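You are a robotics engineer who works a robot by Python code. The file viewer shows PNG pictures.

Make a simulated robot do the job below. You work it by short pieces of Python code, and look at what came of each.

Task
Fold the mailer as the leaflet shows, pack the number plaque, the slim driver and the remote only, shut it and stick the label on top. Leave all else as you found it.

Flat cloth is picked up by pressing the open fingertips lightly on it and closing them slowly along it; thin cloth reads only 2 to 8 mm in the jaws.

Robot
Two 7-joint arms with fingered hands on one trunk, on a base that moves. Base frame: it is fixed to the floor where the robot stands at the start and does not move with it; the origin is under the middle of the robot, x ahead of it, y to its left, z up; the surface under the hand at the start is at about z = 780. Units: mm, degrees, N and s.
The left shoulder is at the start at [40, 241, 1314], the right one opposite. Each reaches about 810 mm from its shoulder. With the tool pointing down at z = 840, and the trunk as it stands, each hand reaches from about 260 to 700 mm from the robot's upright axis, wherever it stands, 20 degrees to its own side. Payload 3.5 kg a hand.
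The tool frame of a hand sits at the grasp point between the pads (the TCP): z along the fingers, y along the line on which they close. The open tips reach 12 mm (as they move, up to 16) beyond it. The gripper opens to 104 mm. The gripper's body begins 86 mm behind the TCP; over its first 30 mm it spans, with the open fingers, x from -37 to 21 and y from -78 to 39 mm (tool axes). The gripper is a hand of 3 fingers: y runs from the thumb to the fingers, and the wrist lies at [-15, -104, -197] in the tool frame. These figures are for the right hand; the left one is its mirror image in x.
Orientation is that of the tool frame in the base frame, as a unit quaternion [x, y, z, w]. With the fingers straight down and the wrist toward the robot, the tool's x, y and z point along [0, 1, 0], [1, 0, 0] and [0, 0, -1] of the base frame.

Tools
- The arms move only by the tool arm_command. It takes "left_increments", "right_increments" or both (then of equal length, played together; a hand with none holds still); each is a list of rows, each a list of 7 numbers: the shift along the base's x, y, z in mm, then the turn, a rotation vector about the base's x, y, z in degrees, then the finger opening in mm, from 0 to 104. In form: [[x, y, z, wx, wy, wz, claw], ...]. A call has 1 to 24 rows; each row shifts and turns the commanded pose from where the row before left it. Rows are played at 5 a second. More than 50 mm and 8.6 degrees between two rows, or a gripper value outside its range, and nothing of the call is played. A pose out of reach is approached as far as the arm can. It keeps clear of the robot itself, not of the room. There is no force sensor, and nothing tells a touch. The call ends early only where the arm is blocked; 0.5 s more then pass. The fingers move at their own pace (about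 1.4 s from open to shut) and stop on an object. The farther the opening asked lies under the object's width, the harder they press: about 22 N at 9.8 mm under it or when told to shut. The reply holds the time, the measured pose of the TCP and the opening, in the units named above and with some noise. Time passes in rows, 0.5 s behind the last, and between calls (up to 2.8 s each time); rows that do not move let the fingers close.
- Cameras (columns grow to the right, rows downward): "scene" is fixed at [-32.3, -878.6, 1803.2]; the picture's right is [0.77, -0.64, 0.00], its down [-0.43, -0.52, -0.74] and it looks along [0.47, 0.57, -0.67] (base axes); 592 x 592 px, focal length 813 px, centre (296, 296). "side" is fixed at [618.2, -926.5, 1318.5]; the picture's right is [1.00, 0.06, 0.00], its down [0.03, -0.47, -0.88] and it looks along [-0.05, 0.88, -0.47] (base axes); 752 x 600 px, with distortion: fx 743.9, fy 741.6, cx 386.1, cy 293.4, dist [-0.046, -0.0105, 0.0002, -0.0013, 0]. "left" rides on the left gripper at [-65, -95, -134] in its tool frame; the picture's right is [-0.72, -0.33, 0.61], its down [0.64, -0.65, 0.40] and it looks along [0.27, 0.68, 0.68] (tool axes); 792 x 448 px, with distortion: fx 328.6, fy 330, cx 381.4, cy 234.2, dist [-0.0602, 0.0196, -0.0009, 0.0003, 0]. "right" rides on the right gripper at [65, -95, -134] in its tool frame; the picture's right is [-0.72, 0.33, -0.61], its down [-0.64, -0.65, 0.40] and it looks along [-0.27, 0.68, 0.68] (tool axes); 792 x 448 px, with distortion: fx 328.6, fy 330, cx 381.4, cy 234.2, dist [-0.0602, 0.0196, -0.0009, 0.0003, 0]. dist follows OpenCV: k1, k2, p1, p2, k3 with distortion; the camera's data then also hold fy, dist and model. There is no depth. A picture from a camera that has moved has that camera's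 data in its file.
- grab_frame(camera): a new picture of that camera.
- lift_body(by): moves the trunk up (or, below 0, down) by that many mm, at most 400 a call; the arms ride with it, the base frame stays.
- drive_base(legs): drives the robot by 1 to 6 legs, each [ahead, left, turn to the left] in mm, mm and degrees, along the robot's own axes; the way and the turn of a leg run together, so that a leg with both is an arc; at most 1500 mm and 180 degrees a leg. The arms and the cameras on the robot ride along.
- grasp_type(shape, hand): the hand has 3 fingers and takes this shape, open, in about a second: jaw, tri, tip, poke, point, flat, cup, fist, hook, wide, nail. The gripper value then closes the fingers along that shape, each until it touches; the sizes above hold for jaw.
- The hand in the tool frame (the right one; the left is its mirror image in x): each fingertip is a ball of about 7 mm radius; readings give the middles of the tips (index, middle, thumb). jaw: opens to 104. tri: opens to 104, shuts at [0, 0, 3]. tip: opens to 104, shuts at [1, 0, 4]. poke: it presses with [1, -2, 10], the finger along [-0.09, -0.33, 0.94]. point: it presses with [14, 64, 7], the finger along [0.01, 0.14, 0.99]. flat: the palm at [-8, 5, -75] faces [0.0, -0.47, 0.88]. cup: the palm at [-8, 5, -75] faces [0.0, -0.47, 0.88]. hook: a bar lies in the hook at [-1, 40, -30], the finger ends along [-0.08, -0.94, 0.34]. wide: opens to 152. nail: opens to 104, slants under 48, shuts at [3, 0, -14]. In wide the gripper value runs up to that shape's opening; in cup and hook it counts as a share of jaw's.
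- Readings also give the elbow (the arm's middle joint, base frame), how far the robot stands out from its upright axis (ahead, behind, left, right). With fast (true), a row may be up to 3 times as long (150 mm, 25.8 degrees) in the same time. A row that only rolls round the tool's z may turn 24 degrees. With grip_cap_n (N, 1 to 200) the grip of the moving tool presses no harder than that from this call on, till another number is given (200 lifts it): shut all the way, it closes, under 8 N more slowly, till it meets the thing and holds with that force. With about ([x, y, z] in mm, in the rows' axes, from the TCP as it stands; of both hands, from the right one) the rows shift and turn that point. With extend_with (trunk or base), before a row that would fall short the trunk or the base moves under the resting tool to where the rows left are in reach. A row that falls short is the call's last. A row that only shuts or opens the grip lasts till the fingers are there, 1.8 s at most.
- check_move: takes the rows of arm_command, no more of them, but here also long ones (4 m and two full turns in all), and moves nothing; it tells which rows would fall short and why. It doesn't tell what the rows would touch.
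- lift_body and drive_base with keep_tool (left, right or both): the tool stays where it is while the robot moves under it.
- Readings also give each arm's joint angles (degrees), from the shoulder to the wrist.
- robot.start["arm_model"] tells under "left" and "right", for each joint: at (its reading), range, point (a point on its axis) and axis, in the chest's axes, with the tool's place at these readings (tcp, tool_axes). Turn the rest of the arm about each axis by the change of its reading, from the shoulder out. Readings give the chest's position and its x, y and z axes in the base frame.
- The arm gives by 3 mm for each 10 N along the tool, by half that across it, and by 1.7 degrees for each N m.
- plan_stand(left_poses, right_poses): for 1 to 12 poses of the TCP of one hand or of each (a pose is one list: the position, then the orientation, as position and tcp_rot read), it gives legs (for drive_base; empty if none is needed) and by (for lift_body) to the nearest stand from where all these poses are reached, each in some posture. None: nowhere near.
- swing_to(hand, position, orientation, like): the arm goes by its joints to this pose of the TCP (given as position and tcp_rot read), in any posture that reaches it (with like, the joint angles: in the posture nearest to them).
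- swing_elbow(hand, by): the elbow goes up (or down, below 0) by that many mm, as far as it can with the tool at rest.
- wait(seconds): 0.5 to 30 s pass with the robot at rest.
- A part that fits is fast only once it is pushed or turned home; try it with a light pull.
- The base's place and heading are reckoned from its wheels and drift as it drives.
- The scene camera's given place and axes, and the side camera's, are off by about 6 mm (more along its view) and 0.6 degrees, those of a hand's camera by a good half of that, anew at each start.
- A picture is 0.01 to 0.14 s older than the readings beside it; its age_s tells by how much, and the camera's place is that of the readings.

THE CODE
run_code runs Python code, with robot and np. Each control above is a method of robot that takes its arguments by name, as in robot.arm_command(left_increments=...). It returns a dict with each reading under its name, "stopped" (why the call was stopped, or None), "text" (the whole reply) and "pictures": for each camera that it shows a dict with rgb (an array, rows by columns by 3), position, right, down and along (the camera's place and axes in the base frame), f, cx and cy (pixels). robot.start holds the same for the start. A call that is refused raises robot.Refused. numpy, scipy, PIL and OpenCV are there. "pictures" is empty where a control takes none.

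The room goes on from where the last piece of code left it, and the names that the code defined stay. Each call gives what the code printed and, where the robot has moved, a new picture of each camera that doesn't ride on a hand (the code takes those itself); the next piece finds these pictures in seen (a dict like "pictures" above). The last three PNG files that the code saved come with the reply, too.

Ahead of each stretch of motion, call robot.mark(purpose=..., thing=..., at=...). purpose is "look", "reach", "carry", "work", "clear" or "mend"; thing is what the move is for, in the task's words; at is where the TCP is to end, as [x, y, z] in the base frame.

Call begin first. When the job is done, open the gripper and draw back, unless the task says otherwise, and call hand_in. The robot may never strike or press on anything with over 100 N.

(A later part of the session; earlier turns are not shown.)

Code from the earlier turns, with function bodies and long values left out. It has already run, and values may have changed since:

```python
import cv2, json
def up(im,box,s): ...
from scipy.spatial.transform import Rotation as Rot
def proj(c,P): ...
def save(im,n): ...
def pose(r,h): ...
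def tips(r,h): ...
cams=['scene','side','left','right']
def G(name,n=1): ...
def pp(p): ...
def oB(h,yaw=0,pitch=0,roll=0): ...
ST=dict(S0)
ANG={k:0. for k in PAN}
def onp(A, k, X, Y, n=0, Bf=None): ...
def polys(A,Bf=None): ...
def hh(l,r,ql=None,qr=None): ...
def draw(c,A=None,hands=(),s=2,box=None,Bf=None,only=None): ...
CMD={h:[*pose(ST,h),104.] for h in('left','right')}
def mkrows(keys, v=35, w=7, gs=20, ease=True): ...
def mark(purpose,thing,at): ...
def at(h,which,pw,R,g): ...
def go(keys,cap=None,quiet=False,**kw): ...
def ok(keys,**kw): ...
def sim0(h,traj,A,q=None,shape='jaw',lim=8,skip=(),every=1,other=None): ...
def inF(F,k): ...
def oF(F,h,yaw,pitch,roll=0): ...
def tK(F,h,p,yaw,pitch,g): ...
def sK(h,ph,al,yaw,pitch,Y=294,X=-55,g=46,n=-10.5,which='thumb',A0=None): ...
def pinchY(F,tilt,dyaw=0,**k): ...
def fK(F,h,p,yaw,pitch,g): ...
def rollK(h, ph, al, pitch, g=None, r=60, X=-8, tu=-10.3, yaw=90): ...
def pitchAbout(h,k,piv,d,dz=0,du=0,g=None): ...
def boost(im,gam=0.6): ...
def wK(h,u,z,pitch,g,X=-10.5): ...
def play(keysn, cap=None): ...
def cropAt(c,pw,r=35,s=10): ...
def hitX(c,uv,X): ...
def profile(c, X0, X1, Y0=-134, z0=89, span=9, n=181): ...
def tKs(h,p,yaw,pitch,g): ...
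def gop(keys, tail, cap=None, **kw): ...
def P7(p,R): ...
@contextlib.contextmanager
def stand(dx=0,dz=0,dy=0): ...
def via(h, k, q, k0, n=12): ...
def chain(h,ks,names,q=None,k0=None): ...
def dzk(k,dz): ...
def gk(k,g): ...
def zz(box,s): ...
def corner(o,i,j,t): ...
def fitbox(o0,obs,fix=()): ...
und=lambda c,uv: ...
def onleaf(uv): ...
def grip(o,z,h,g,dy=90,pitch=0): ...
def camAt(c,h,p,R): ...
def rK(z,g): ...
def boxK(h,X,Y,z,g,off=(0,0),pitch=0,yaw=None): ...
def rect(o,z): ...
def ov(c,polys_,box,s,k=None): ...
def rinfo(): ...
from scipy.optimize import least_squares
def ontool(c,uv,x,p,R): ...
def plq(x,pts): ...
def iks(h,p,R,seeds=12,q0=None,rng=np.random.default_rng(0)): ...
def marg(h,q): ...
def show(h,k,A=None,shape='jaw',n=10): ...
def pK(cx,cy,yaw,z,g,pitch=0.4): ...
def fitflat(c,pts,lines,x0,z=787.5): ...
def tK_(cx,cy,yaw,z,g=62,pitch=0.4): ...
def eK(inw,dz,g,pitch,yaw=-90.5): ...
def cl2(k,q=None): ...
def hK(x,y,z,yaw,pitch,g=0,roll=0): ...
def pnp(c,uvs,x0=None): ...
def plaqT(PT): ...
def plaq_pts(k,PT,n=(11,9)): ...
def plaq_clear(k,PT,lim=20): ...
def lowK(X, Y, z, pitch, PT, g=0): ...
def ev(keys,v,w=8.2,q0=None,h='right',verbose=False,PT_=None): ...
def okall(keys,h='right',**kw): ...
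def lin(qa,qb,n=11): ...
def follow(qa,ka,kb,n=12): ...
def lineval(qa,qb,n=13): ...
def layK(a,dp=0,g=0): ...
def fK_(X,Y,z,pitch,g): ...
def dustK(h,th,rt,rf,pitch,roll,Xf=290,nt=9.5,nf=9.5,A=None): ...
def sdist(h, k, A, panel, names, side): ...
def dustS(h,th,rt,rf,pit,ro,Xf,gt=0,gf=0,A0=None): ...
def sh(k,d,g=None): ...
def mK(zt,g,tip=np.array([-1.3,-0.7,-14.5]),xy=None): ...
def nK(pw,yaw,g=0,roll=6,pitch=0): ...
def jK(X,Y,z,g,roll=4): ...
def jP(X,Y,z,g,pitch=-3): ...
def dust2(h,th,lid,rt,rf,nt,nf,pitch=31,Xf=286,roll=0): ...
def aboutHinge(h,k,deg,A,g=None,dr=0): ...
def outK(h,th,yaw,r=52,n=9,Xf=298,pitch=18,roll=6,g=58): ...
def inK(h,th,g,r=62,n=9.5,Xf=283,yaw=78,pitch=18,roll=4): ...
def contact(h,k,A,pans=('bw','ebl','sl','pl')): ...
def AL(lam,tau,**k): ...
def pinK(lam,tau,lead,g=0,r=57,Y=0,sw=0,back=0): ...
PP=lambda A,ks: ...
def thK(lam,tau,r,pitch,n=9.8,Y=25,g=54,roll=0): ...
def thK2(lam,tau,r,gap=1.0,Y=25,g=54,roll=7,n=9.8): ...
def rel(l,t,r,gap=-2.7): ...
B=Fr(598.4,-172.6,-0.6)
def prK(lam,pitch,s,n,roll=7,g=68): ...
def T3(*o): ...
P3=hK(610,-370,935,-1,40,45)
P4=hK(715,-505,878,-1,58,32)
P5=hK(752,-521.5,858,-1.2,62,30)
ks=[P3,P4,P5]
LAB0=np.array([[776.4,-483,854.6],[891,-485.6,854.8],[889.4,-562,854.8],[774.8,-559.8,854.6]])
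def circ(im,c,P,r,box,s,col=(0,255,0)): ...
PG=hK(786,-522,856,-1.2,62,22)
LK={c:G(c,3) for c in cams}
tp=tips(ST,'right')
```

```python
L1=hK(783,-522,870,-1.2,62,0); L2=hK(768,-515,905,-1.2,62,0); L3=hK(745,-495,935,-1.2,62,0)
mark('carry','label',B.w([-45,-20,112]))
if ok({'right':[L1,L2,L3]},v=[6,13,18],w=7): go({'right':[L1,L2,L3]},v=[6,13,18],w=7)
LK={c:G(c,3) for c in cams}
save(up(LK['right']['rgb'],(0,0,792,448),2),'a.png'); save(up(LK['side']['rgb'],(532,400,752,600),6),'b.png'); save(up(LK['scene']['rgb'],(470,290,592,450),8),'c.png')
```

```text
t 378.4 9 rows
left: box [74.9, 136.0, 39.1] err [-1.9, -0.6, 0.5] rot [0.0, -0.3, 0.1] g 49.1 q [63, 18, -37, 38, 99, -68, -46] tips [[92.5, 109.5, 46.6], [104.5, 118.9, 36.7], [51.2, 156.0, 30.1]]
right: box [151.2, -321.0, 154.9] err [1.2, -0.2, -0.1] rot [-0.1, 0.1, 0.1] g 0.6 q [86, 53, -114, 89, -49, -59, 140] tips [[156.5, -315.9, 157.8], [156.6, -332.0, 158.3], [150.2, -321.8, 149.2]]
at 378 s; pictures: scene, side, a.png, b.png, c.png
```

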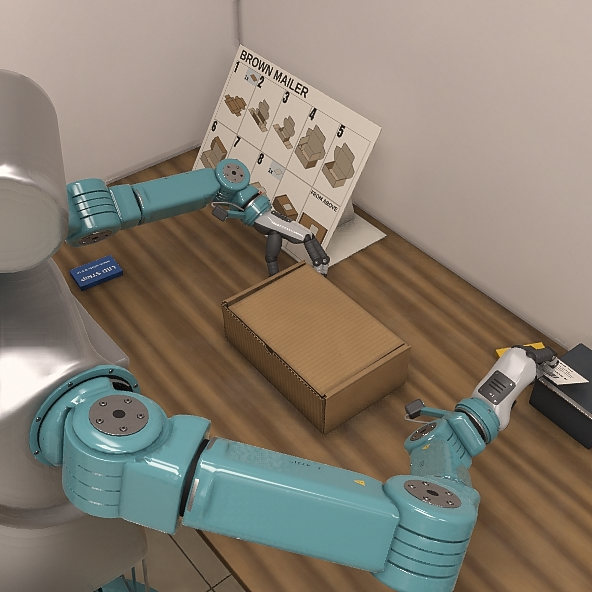

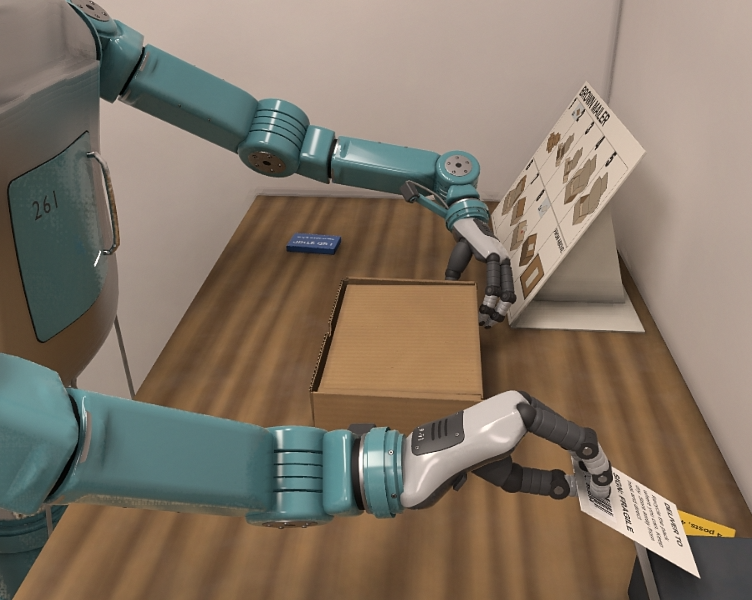

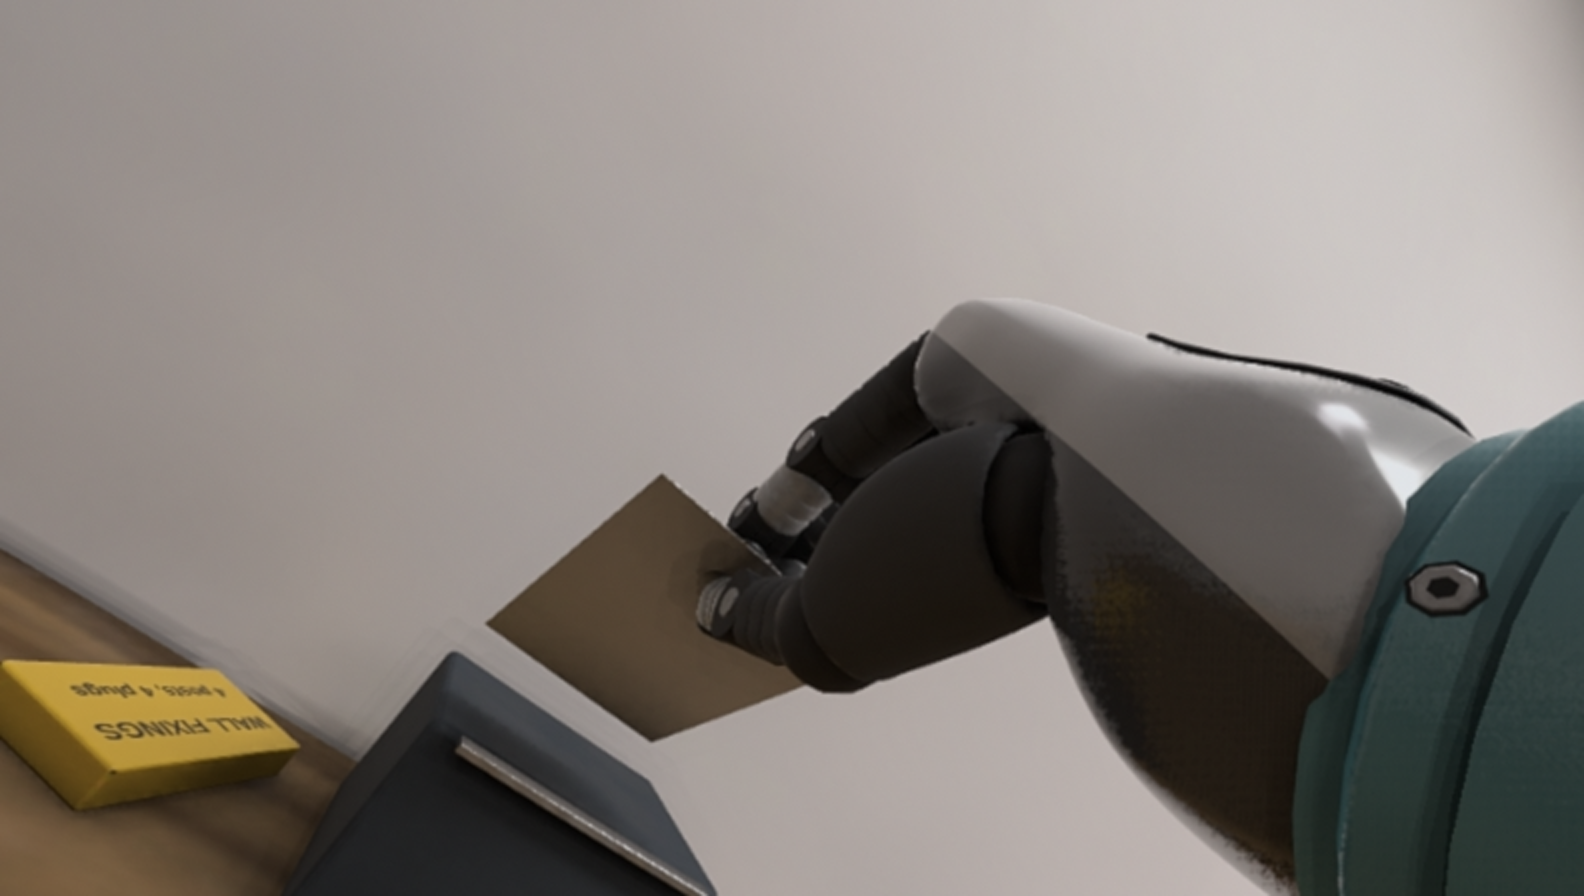

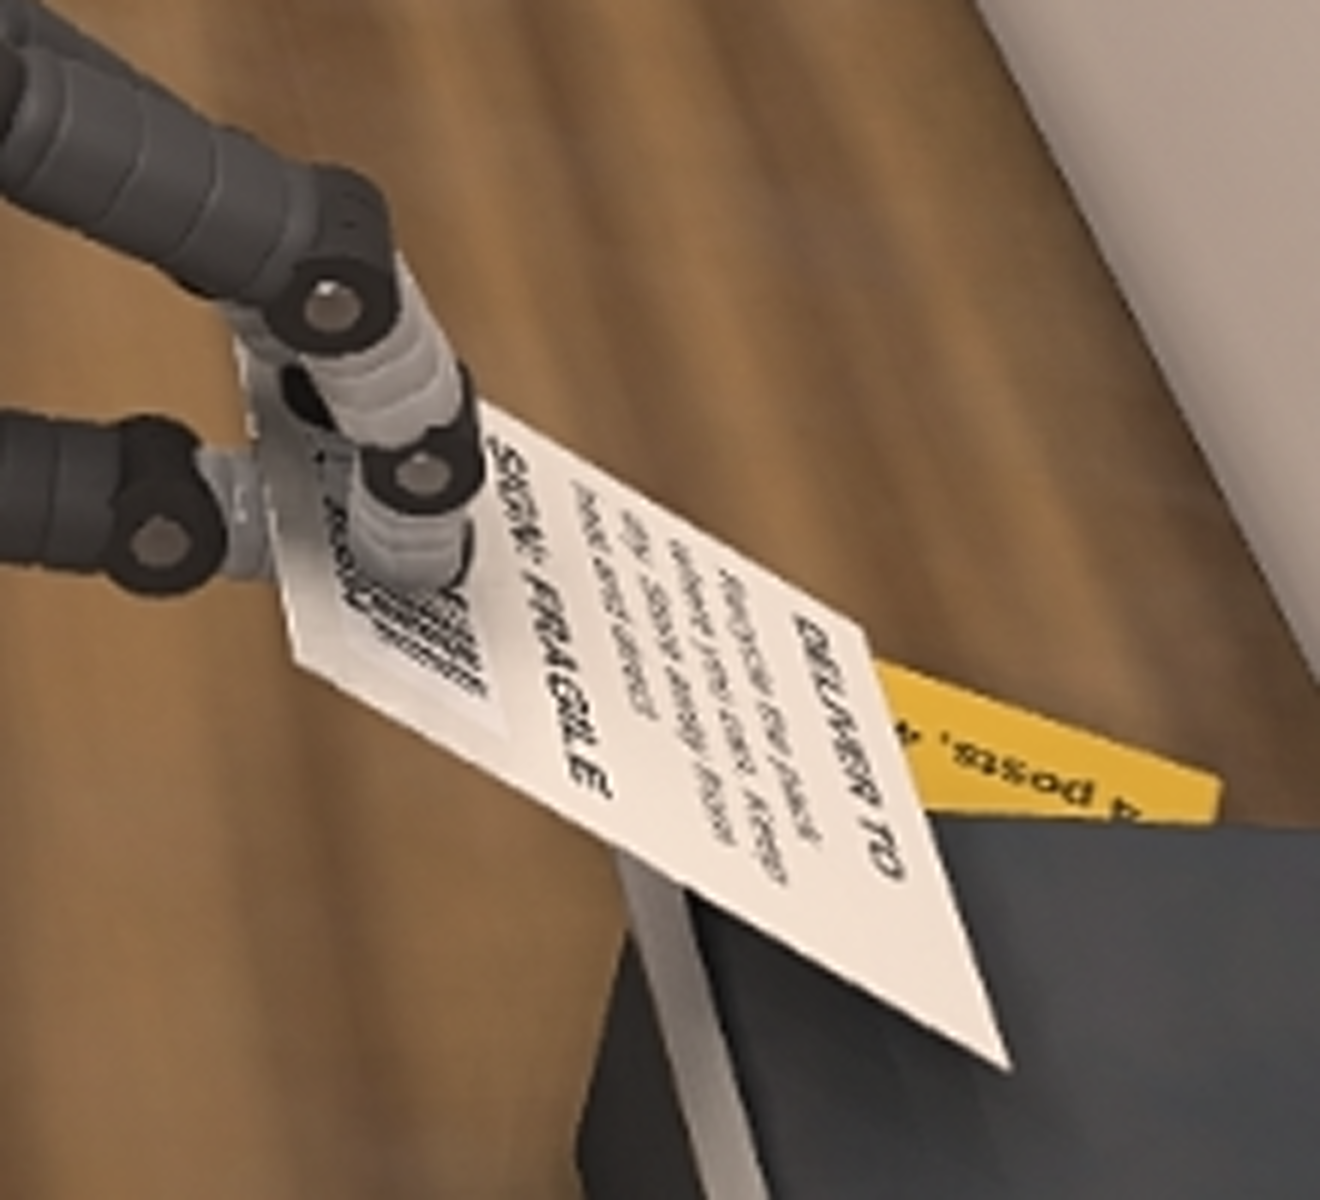

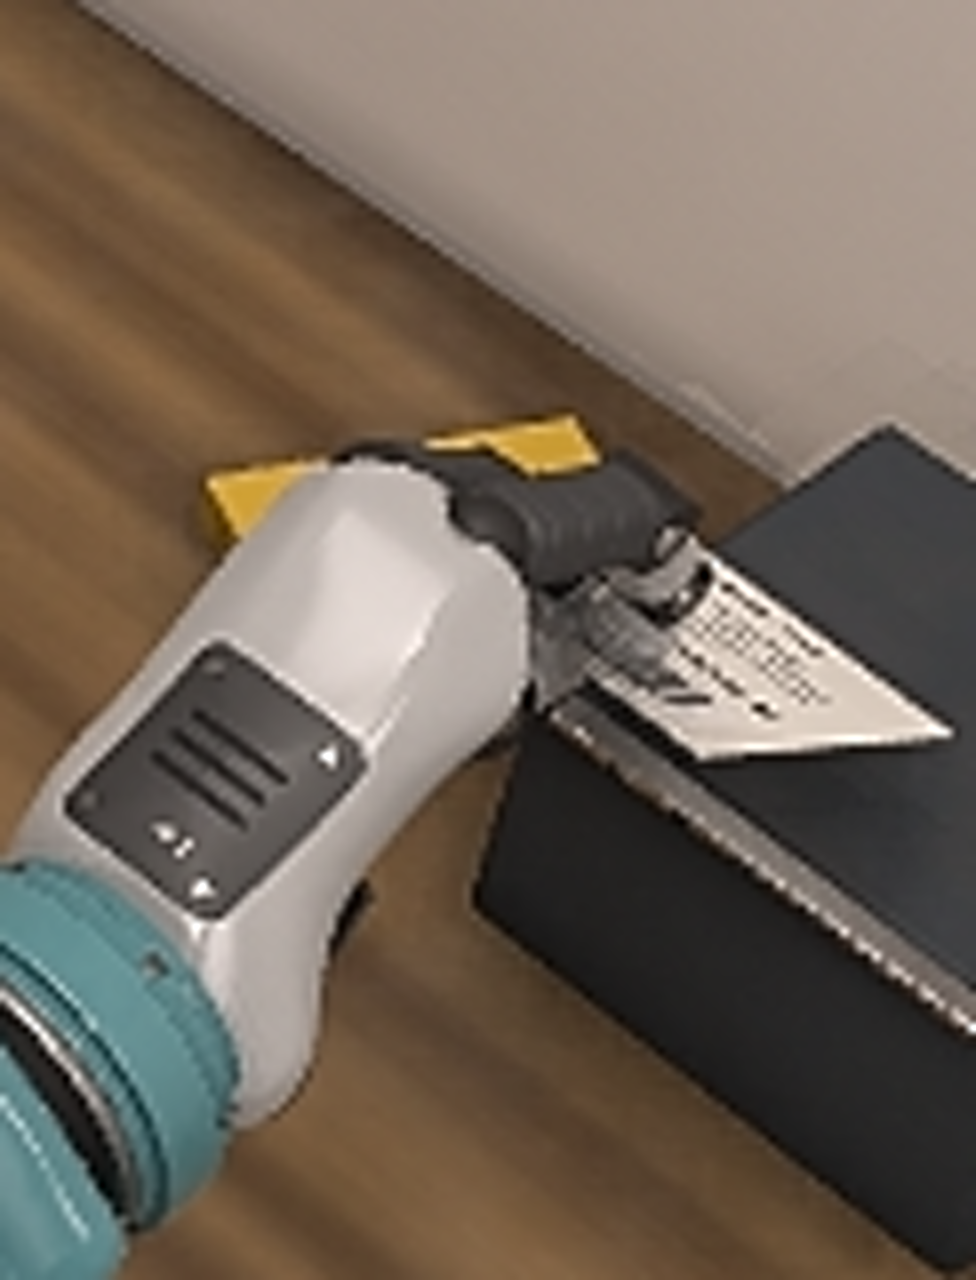

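```python
LW,LL=76.5,115
LC={'NL':(-LL/2,LW/2),'FL':(LL/2,LW/2),'FR':(LL/2,-LW/2),'NR':(-LL/2,-LW/2)}
def labfit(obs,x0):
    def P(x,k): return x[:3]+Rot.from_euler('ZYX',x[3:6],degrees=True).apply([*LC[k],0])
    def res(x): return np.concatenate([proj(LK[c],P(x,k))-np.array(uv) for c,k,uv in obs])
    s=least_squares(res,x0); x=s.x
    print('centre',pp(x[:3]),'box',pp(B.l(x[:3])),'yaw,pitch,roll',pp(x[3:]),'res',pp(np.linalg.norm(s.fun.reshape(-1,2),axis=1)))
    return x[:3],Rot.from_euler('ZYX',x[3:6],degrees=True).as_matrix()
Zr=zz((0,0,792,448),2); Zs=zz((532,400,752,600),6); Zc=zz((470,290,592,450),8)
obs=[('right','NL',Zr(662,475)),('right','FL',Zr(486,623)),('right','FR',Zr(652,742)),('side','NR',Zs(297,660)),('side','FR',Zs(1012,1073)),('side','FL',Zs(862,627)),('scene','NR',Zc(700,763)),('scene','FR',Zc(955,733))]
lc,lR=labfit(obs,np.array([785,-495,905,0,30,0.]))
p,R=pose(ST,'right'); LT=(R.T@(lc-p),R.T@lR); print(pp(LT[0]),np.round(LT[1],3).tolist())
print('tips in label frame',pp((tips(ST,'right')-lc)@lR))
lc2,lR2=labfit(obs[:3]+obs[3:6],np.array([785,-495,905,0,30,0.]))
```

```text
centre [783.2, -498.0, 914.3] box [188.2, -323.4, 134.3] yaw,pitch,roll [-1.2, 32.8, 0.8] res [0.6, 0.3, 0.7, 0.9, 0.7, 0.6, 0.5, 0.8]
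[-2.0, -0.8, 42.4] [[-0.0, 1.0, -0.017], [-0.083, 0.017, 0.996], [0.997, 0.002, 0.083]]
tips in label frame [[-39.5, 7.2, 2.4], [-39.5, -8.8, 3.3], [-40.1, 1.1, -8.1]]
centre [783.3, -498.0, 914.3] box [188.2, -323.4, 134.3] yaw,pitch,roll [-1.2, 32.9, 0.8] res [0.6, 0.4, 0.8, 1.0, 0.6, 0.6]
at 378 s; pictures: none, as the robot has not moved
```

```python
src=np.float32([(305,665),(352,835),(197,1035),(160,855)]); dst=np.float32([(88,135),(88,-135),(-88,-135),(-88,135)])
H=cv2.getPerspectiveTransform(src,dst); print(np.round(cv2.perspectiveTransform(np.float32([[(300,778),(308,830),(220,945),(205,895)]]),H)[0]).tolist())
save(draw(LK['scene'],ANG,[],5,(205,245,425,445),only=('lid','fw','sr','sl')),'a.png')
def lidz(X): return B.l(onp(ANG,'lid',174.5+(85.3-X),0,-1.5))[2]
print(lidz(57.5),lidz(-57.5))
XC,YC=0.0,-20.0
def layK(pitch,h=0.0,slope=None,g=0,dX=0,dY=0):
    # right-hand key with the label's far edge h above the lid; slope: label's slope (default: as it sits in the hand)
    R=oB('right',0,pitch); RL=R@LT[1]; yw=np.degrees(np.arctan2(RL[1,0],RL[0,0]))-B.yaw
    R=Rot.from_euler('z',-yw,degrees=True).as_matrix()@R; RL=R@LT[1]
    far=B.w([XC+LL/2+dX,YC+dY,lidz(XC+LL/2)+0.3+h])
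    pin_t=LT[0]+LT[1]@[-40,0,0]
    if slope is not None: RL=B.R@Rot.from_euler('y',slope,degrees=True).as_matrix()
    pin=far-RL@[LL/2+40,0,0]
    return (pin-R@pin_t,R,g)
C1=hK(670,-380,955,-1,63,0); C2=sh(layK(68,28),(8,-45,0)); C3=layK(71,6)
lT=lambda X,Y,z,pitch=5,yaw=-45,g=0: at('left','thumb',B.w([X,Y,z]),oB('left',yaw,pitch,0),g)
kl=tuple(CMD['left'])
M1=sh(kl,(7,10,22)); M2=(B.w([92,140,120]),oB('left',-50,12,-18),30); M3=lT(62,60,150,6,-46,8); M4_=lT(48,-12,132)
keys={'right':[sh(tuple(CMD['right']),(-15,25,6)),C1,C2,C3],'left':[M1,M2,M3,M4_]}
vv=[20,36,36,18]
rows,traj=mkrows(keys,v=vv,w=7); print(len(rows['right']))
sim0('right',traj['right'],ANG,lim=20,other=traj['left']); print()
sim0('left',traj['left'],ANG,lim=15)
for k in traj['right']:
    Pl=B.l(k[0]+(LT[0]+np.array([[*LC[c],0] for c in LC])@LT[1].T)@k[1].T); print(np.round(Pl[1:3].mean(0)).tolist(),end=' ')
```

```text
[[57.0, 6.0], [52.0, -66.0], [-50.0, -67.0], [-53.0, 14.0]]
90.11746285099547 86.50522555701069
15
1 [145, -313, 157] [86, 54, -114, 92, -48, -61, 138] 0 elb [334, -633, 1101] {} {} 
2 [135, -295, 161] [86, 54, -114, 96, -46, -64, 135] 0 elb [335, -633, 1101] {} {} 
3 [119, -271, 166] [86, 53, -114, 102, -44, -68, 130] 0 elb [337, -631, 1100] {} {} 
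4 [98, -241, 172] [85, 52, -114, 107, -43, -73, 125] 0 elb [341, -626, 1097] {} {} 
5 [77, -211, 175] [84, 49, -113, 112, -42, -80, 120] 0 elb [349, -617, 1091] {} {} 
6 [56, -182, 174] [82, 46, -113, 115, -42, -86, 117] 0 elb [358, -603, 1081] {} {} 
7 [32, -150, 173] [80, 41, -113, 118, -44, -93, 113] 0 elb [369, -584, 1066] {} {} 
8 [9, -118, 170] [77, 35, -114, 119, -46, -99, 109] 0 elb [380, -559, 1050] {} {} 
9 [-11, -90, 166] [75, 30, -114, 118, -48, -104, 106] 0 elb [387, -533, 1034] {} {} 
10 [-23, -68, 162] [73, 25, -114, 117, -50, -107, 104] 0 elb [391, -511, 1022] {} {} 
11 [-28, -53, 158] [72, 22, -114, 114, -51, -109, 104] 0 elb [392, -495, 1014] {} {} 
12 [-31, -39, 152] [70, 19, -114, 112, -52, -110, 103] 0 elb [393, -481, 1007] {} {} 
13 [-33, -28, 146] [69, 17, -115, 109, -52, -110, 104] 0 elb [392, -468, 1000] {} {} 
14 [-35, -20, 139] [68, 15, -115, 106, -53, -110, 104] 0 elb [390, -459, 994] {} {} 
15 [-35, -18, 134] [67, 14, -115, 105, -54, -110, 105] 0 elb [389, -456, 991] {} {} 

1 [80, 142, 46] [64, 18, -37, 36, 99, -70, -46] 0 elb [390, 153, 1011] {} {'bw:index': 3.4, 'bw:middle': 14.2, 'ebl:index': 8.6, 'ebl:middle': 15.0, 'sl:index': 8.3, 'sl:middle': 14.2, 'pl:index': 14.7, 'il:index': 9.8, 'dl:index': 12.8} 
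2 [84, 147, 61] [66, 19, -37, 36, 99, -71, -45] 0 elb [393, 156, 1017] {} {'bw:index': 7.7, 'lid:index': 13.7, 'ebl:index': 10.6, 'sl:index': 9.8, 'pl:index': 14.3, 'il:index': 11.1, 'dl:index': 12.7} 
3 [87, 146, 80] [66, 21, -38, 44, 97, -70, -40] 0 elb [390, 167, 1018] {} {'bw:index': 9.9, 'lid:index': 10.1, 'ebl:index': 12.4, 'sl:index': 12.1, 'pl:index': 12.4, 'il:index': 12.3, 'dl:index': 12.5} 
4 [90, 144, 101] [66, 24, -40, 54, 93, -67, -34] 0 elb [386, 181, 1021] {} {} 
5 [92, 141, 118] [67, 26, -42, 61, 88, -65, -29] 0 elb [384, 190, 1026] {} {} 
6 [91, 134, 128] [67, 27, -44, 67, 84, -64, -24] 0 elb [384, 195, 1029] {} {} 
7 [87, 119, 138] [68, 28, -48, 74, 78, -63, -17] 0 elb [385, 196, 1033] {} {} 
8 [82, 99, 146] [70, 27, -51, 79, 71, -63, -9] 0 elb [390, 192, 1038] {} {} 
9 [76, 77, 151] [71, 25, -54, 83, 64, -64, -2] 0 elb [395, 183, 1041] {} {} 
10 [71, 57, 154] [72, 23, -56, 85, 60, -65, 3] 0 elb [401, 171, 1043] {} {} 
11 [67, 40, 154] [73, 21, -57, 85, 58, -66, 5] 0 elb [405, 161, 1043] {} {} 
12 [63, 24, 152] [73, 19, -58, 85, 56, -66, 8] 0 elb [408, 150, 1042] {} {} 
13 [59, 8, 147] [73, 17, -59, 84, 54, -66, 10] 0 elb [410, 139, 1041] {} {} 
14 [56, -8, 141] [73, 15, -60, 83, 52, -66, 11] 0 elb [411, 128, 1038] {} {} 
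15 [53, -17, 136] [72, 13, -60, 83, 51, -66, 12] 0 elb [411, 121, 1036] {} {} 
[231.0, -316.0, 105.0] [220.0, -298.0, 109.0] [204.0, -274.0, 115.0] [184.0, -244.0, 121.0] [163.0, -214.0, 125.0] [143.0, -184.0, 125.0] [120.0, -152.0, 125.0] [97.0, -120.0, 123.0] [78.0, -92.0, 121.0] [67.0, -70.0, 119.0] [63.0, -55.0, 116.0] [60.0, -41.0, 112.0] [58.0, -30.0, 107.0] [58.0, -22.0, 100.0] [58.0, -20.0, 96.0]
at 378 s; pictures: a.png
```

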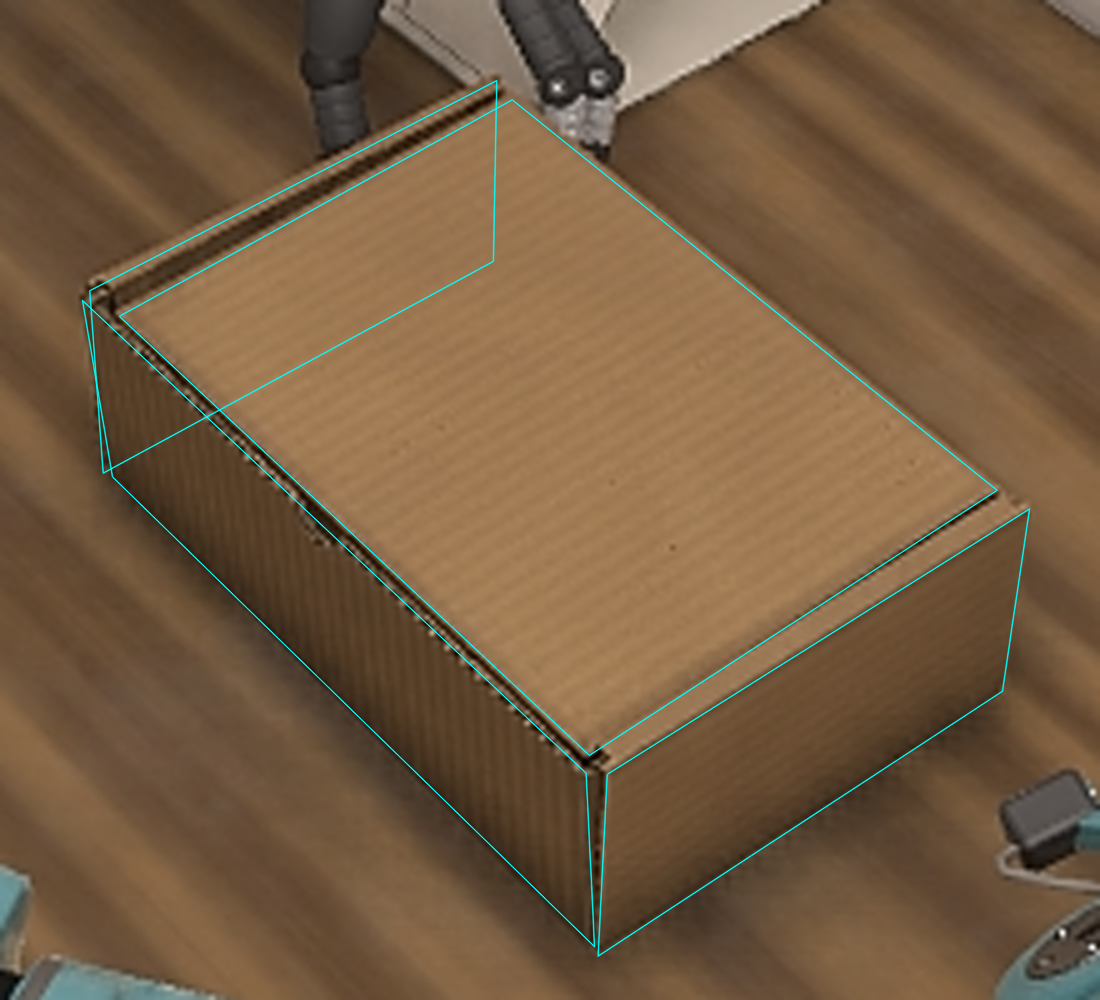

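```python
q=sim0('right',traj['right'],ANG,lim=0,every=100)
D1=layK(71,0); D2=layK(71,0,slope=14); D3=sh(D2,(-14,0,0),g=10); D4=sh(D2,(-34,-3,4),g=12)
sim0('right',[D1,D2,D3,D4],ANG,q=q,lim=25)
r=robot.check_move(right_increments=[np.r_[b[0]-a[0],np.degrees(Rot.from_matrix(b[1]@a[1].T).as_rotvec()),b[2]].tolist() for a,b in zip([tuple(CMD['right']),C1,C2,C3,D1,D2,D3],[C1,C2,C3,D1,D2,D3,D4])]); print(r['text'])
kp=lT(45,-20,101.6); print(hh(kp,D2),hh(lT(0,-20,97),D4))
```

```text
1 [145, -313, 157] [86, 54, -114, 92, -48, -61, 138] 0 elb [334, -633, 1101] {} {} 
15 [-35, -18, 134] [67, 14, -115, 105, -54, -110, 105] 0 elb [389, -456, 991] {} {} 
1 [-35, -18, 128] [67, 14, -116, 104, -54, -110, 106] 0 elb [387, -455, 988] {} {'fw:thumb': 19.7, 'lid:thumb': 24.1} 
2 [-40, -18, 112] [65, 14, -117, 101, -55, -111, 107] 0 elb [381, -451, 980] {} {'fw:thumb': 3.4, 'lid:thumb': 8.5, 'lid:index': 23.2, 'lid:middle': 23.2, 'tuck:thumb': 10.6, 'table:wrist': 20.1} 
3 [-54, -18, 112] [64, 13, -117, 103, -56, -113, 106] 0 elb [379, -450, 976] {} {'fw:thumb': 2.8, 'lid:thumb': 4.4, 'tuck:thumb': 7.3, 'table:wrist': 20.1} 
4 [-74, -21, 116] [63, 14, -118, 106, -59, -115, 103] 0 elb [375, -453, 971] {'chest': (27, 'wrist')} {'fw:thumb': 2.8, 'lid:thumb': 8.1, 'tuck:thumb': 9.3, 'table:wrist': 24.1} 
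every row is in reach
right fingertips at the last pose, as now bent (base frame): [[529.0, -188.0, 900.0], [529.0, -204.0, 901.0], [525.0, -193.0, 891.0]]
(46.4, 'cam', 'index') (35.3, 'cam', 'index')
at 378 s; pictures: scene, side
```

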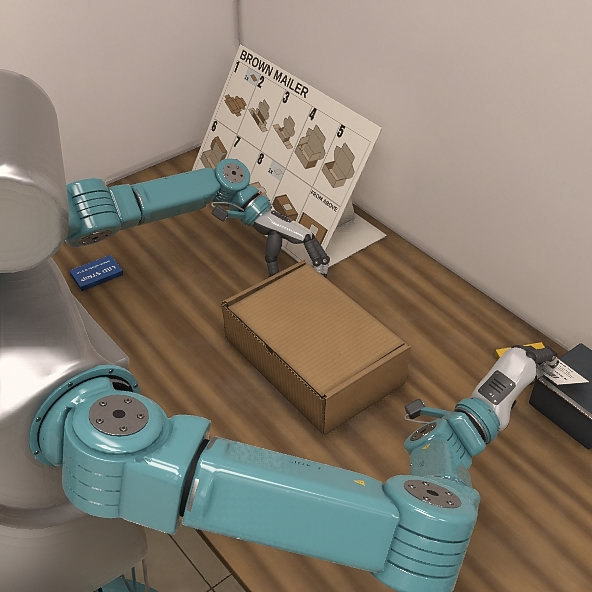

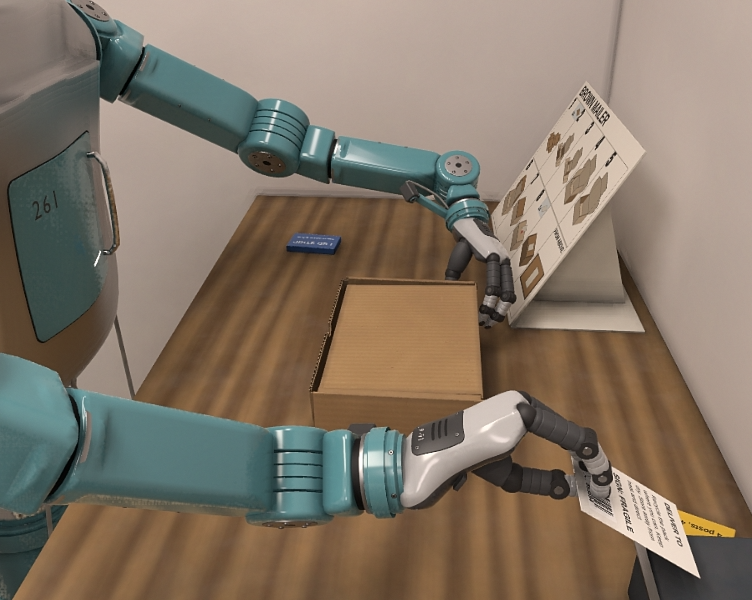

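```python
C2=sh(layK(67,28),(8,-45,0)); C3=layK(69,6)
lT=lambda X,Y,z,pitch=5,yaw=-62,g=0: at('left','thumb',B.w([X,Y,z]),oB('left',yaw,pitch,0),g)
M2=(B.w([92,140,120]),oB('left',-54,12,-18),30); M3=lT(62,62,150,6,-60,8); M4_=lT(49,-10,128)
keys={'right':[sh(tuple(CMD['right']),(-15,25,6)),C1,C2,C3],'left':[M1,M2,M3,M4_]}
rows,traj=mkrows(keys,v=vv,w=7)
sim0('left',traj['left'],ANG,lim=9,other=traj['right'],every=2)
mark('carry','label',C3[0])
if ok(keys,v=vv,w=7): go(keys,v=vv,w=7)
LK={c:G(c,3) for c in cams}
TG=np.array([B.w([XC+x,YC+y,lidz(XC+x)]) for x,y in LC.values()])
save(ov(LK['left'],[TG,polys(ANG)['lid']],(0,0,792,448),2),'a.png'); save(ov(LK['side'],[TG,polys(ANG)['lid']],(290,220,520,420),6),'b.png'); save(ov(LK['scene'],[TG,polys(ANG)['lid']],(205,170,425,445),5),'c.png')
```

```text
1 [80, 142, 46] [64, 18, -37, 36, 99, -70, -46] 0 elb [390, 153, 1011] {} {'bw:index': 3.4, 'ebl:index': 8.6, 'sl:index': 8.3} 
3 [87, 146, 80] [66, 20, -38, 42, 97, -70, -41] 0 elb [392, 165, 1020] {} {} 
5 [92, 141, 118] [68, 24, -42, 56, 90, -69, -35] 0 elb [391, 181, 1032] {} {} 
7 [87, 118, 138] [70, 25, -46, 67, 83, -67, -29] 0 elb [393, 185, 1038] {} {} 
9 [74, 77, 151] [72, 23, -51, 76, 75, -67, -21] 0 elb [401, 174, 1044] {} {} 
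11 [65, 40, 154] [74, 19, -54, 77, 71, -67, -17] 0 elb [408, 154, 1047] {} {} 
13 [58, 8, 145] [74, 16, -56, 76, 68, -66, -15] 0 elb [413, 134, 1045] {} {} 
15 [53, -17, 132] [73, 12, -58, 74, 66, -65, -14] 0 elb [414, 117, 1040] {} {} 
t 381.8 15 rows
left: box [51.8, -18.8, 132.1] err [-0.8, -1.9, 0.4] rot [-0.1, -0.3, 0.3] g 0.3 q [73, 12, -58, 75, 66, -64, -13] tips [[47.9, -24.7, 129.2], [61.4, -15.5, 129.7], [50.7, -14.9, 129.7]]
right: box [-34.4, -19.0, 137.2] err [-0.8, -1.0, -0.1] rot [-0.1, 0.4, 0.1] g 0.9 q [57, 19, -101, 107, -61, -99, 96] tips [[-29.5, -13.7, 140.6], [-29.3, -28.7, 141.6], [-34.3, -20.5, 131.8]]
at 382 s; pictures: scene, side, a.png, b.png, c.png
```

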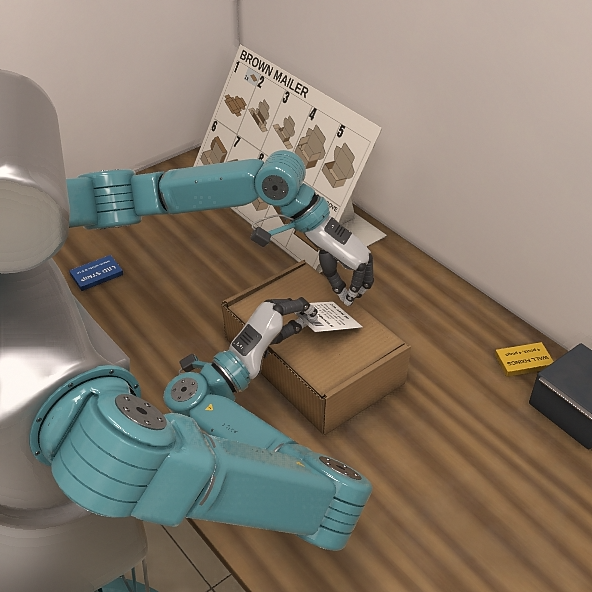

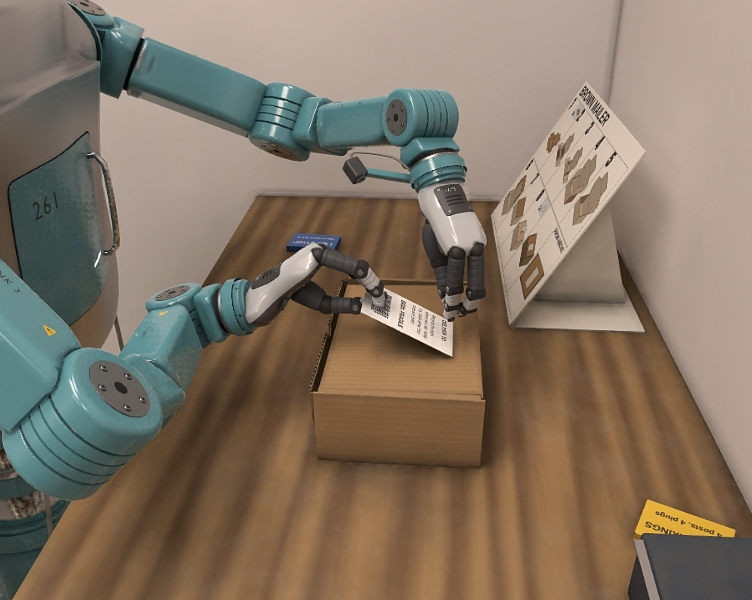

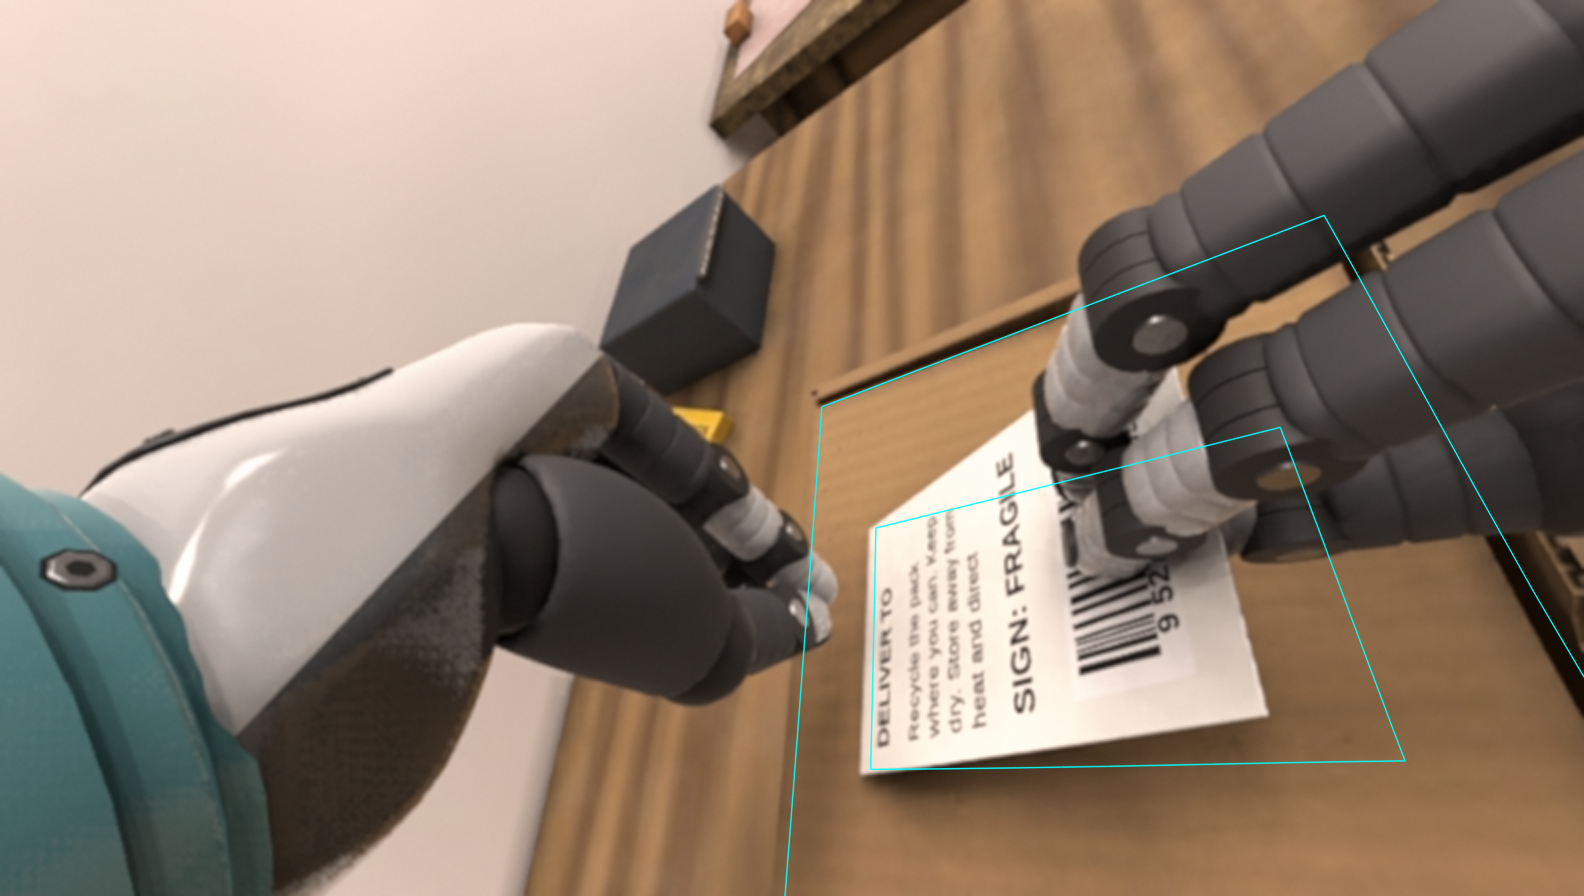

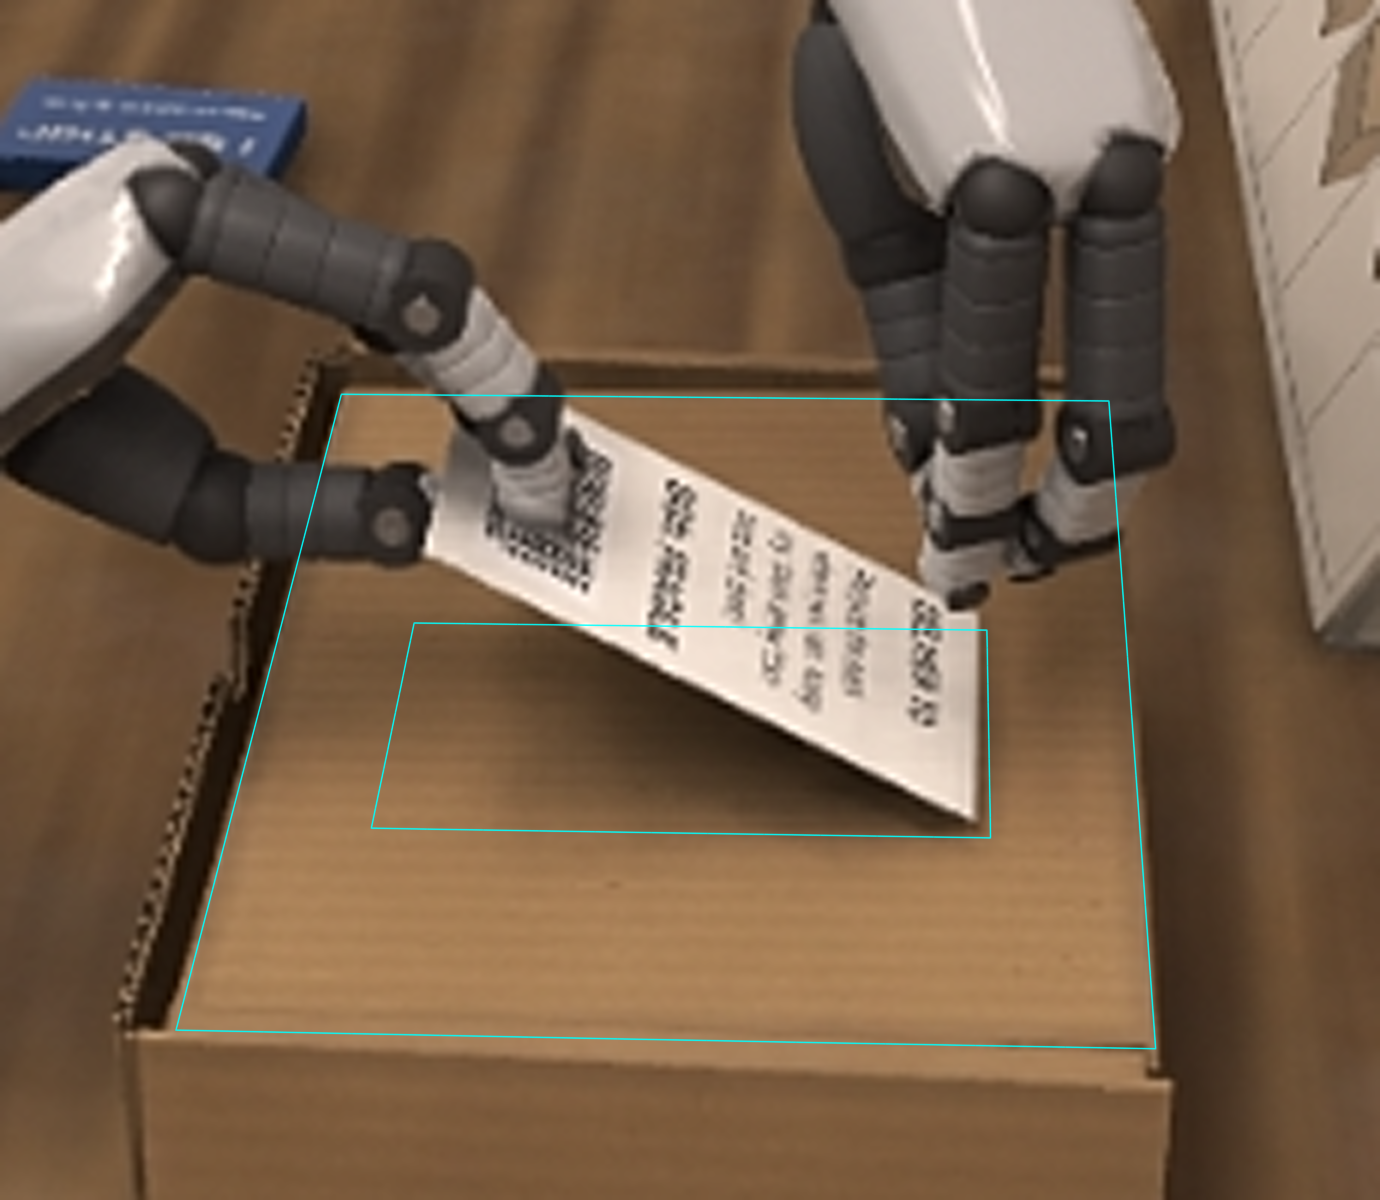

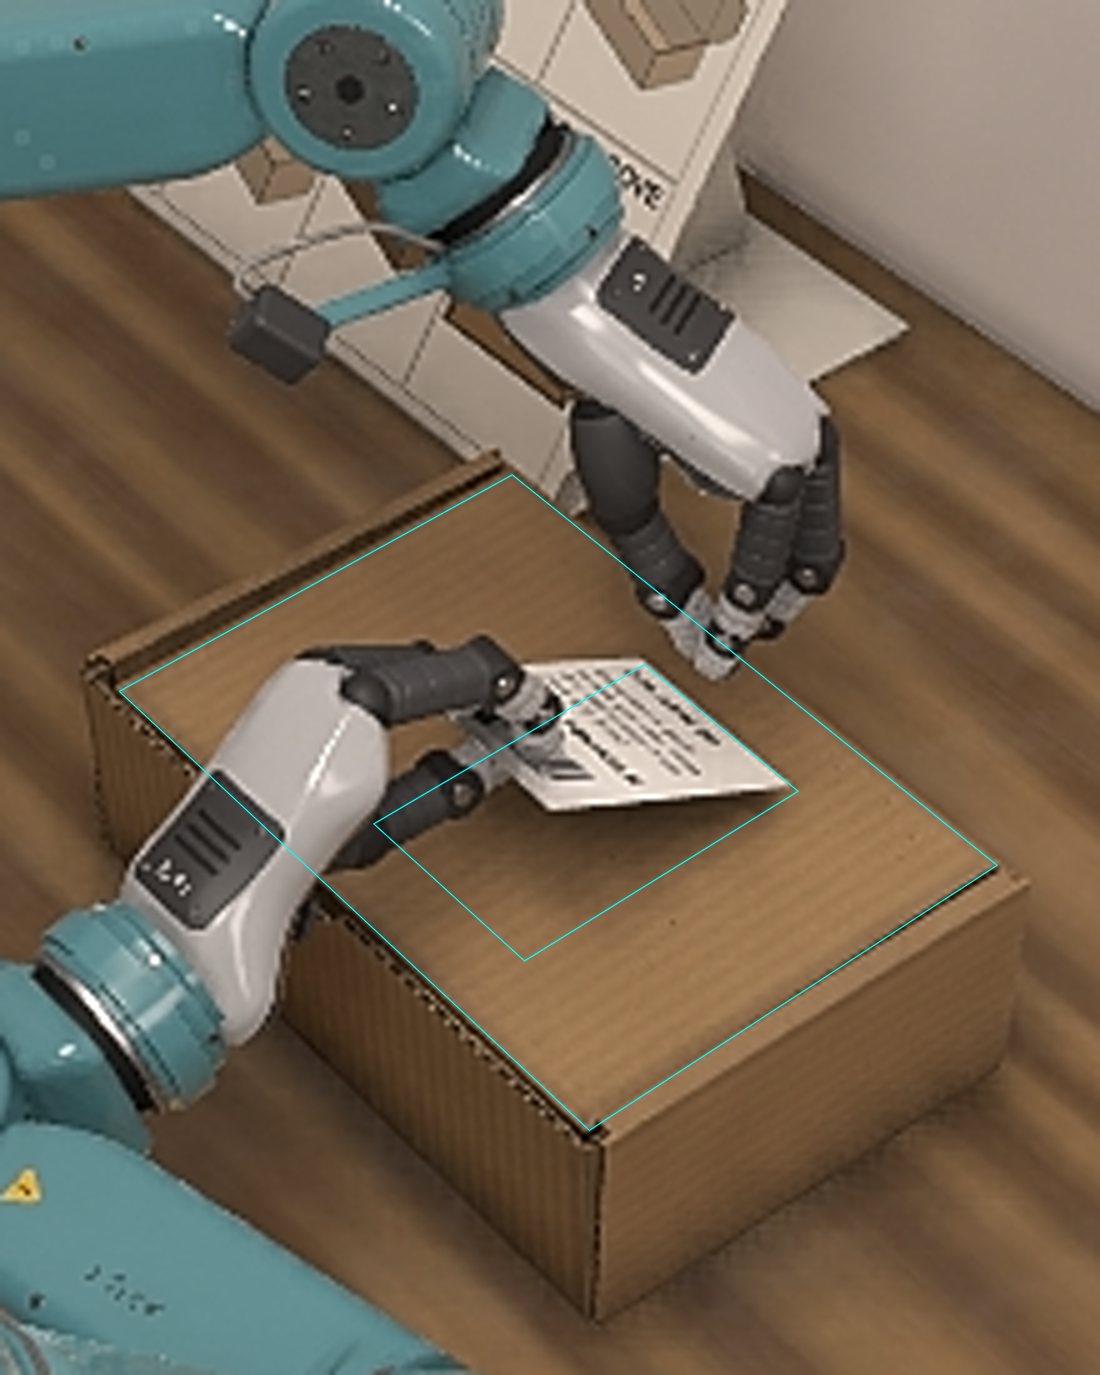

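```python
Zl=zz((0,0,792,448),2); Zs=zz((290,220,520,420),6); Zc=zz((205,170,425,445),5)
obs=[('left','FL',Zl(861,773)),('left','FR',Zl(870,529)),('left','NL',Zl(1269,716)),('side','NR',Zs(426,555)),('side','FR',Zs(977,822)),('side','FL',Zs(977,614)),('scene','NR',Zc(549,810)),('scene','FR',Zc(795,787)),('scene','FL',Zc(641,658))]
lc,lR=labfit(obs,np.r_[B.w([0,-20,120]),0,26,0.])
print({k:pp(B.l(lc+lR@[*v,0])) for k,v in LC.items()})
save(up(LK['right']['rgb'],(0,0,792,448),2),'a.png')
S=robot.start['pictures']['scene']['rgb']; save(up(S,(270,195,345,255),14),'b.png')
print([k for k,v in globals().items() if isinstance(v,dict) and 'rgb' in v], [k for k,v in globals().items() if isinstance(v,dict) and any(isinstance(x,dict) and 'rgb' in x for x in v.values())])
```

```text
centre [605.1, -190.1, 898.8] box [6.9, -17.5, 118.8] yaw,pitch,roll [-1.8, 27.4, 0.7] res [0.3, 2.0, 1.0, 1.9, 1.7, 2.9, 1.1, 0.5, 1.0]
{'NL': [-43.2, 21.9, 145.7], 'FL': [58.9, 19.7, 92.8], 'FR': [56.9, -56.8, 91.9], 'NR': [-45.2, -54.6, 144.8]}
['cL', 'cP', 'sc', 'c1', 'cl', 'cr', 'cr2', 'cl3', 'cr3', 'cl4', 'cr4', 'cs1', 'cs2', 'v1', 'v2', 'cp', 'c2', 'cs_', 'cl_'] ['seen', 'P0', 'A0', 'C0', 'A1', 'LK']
at 382 s; pictures: a.png, b.png
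```

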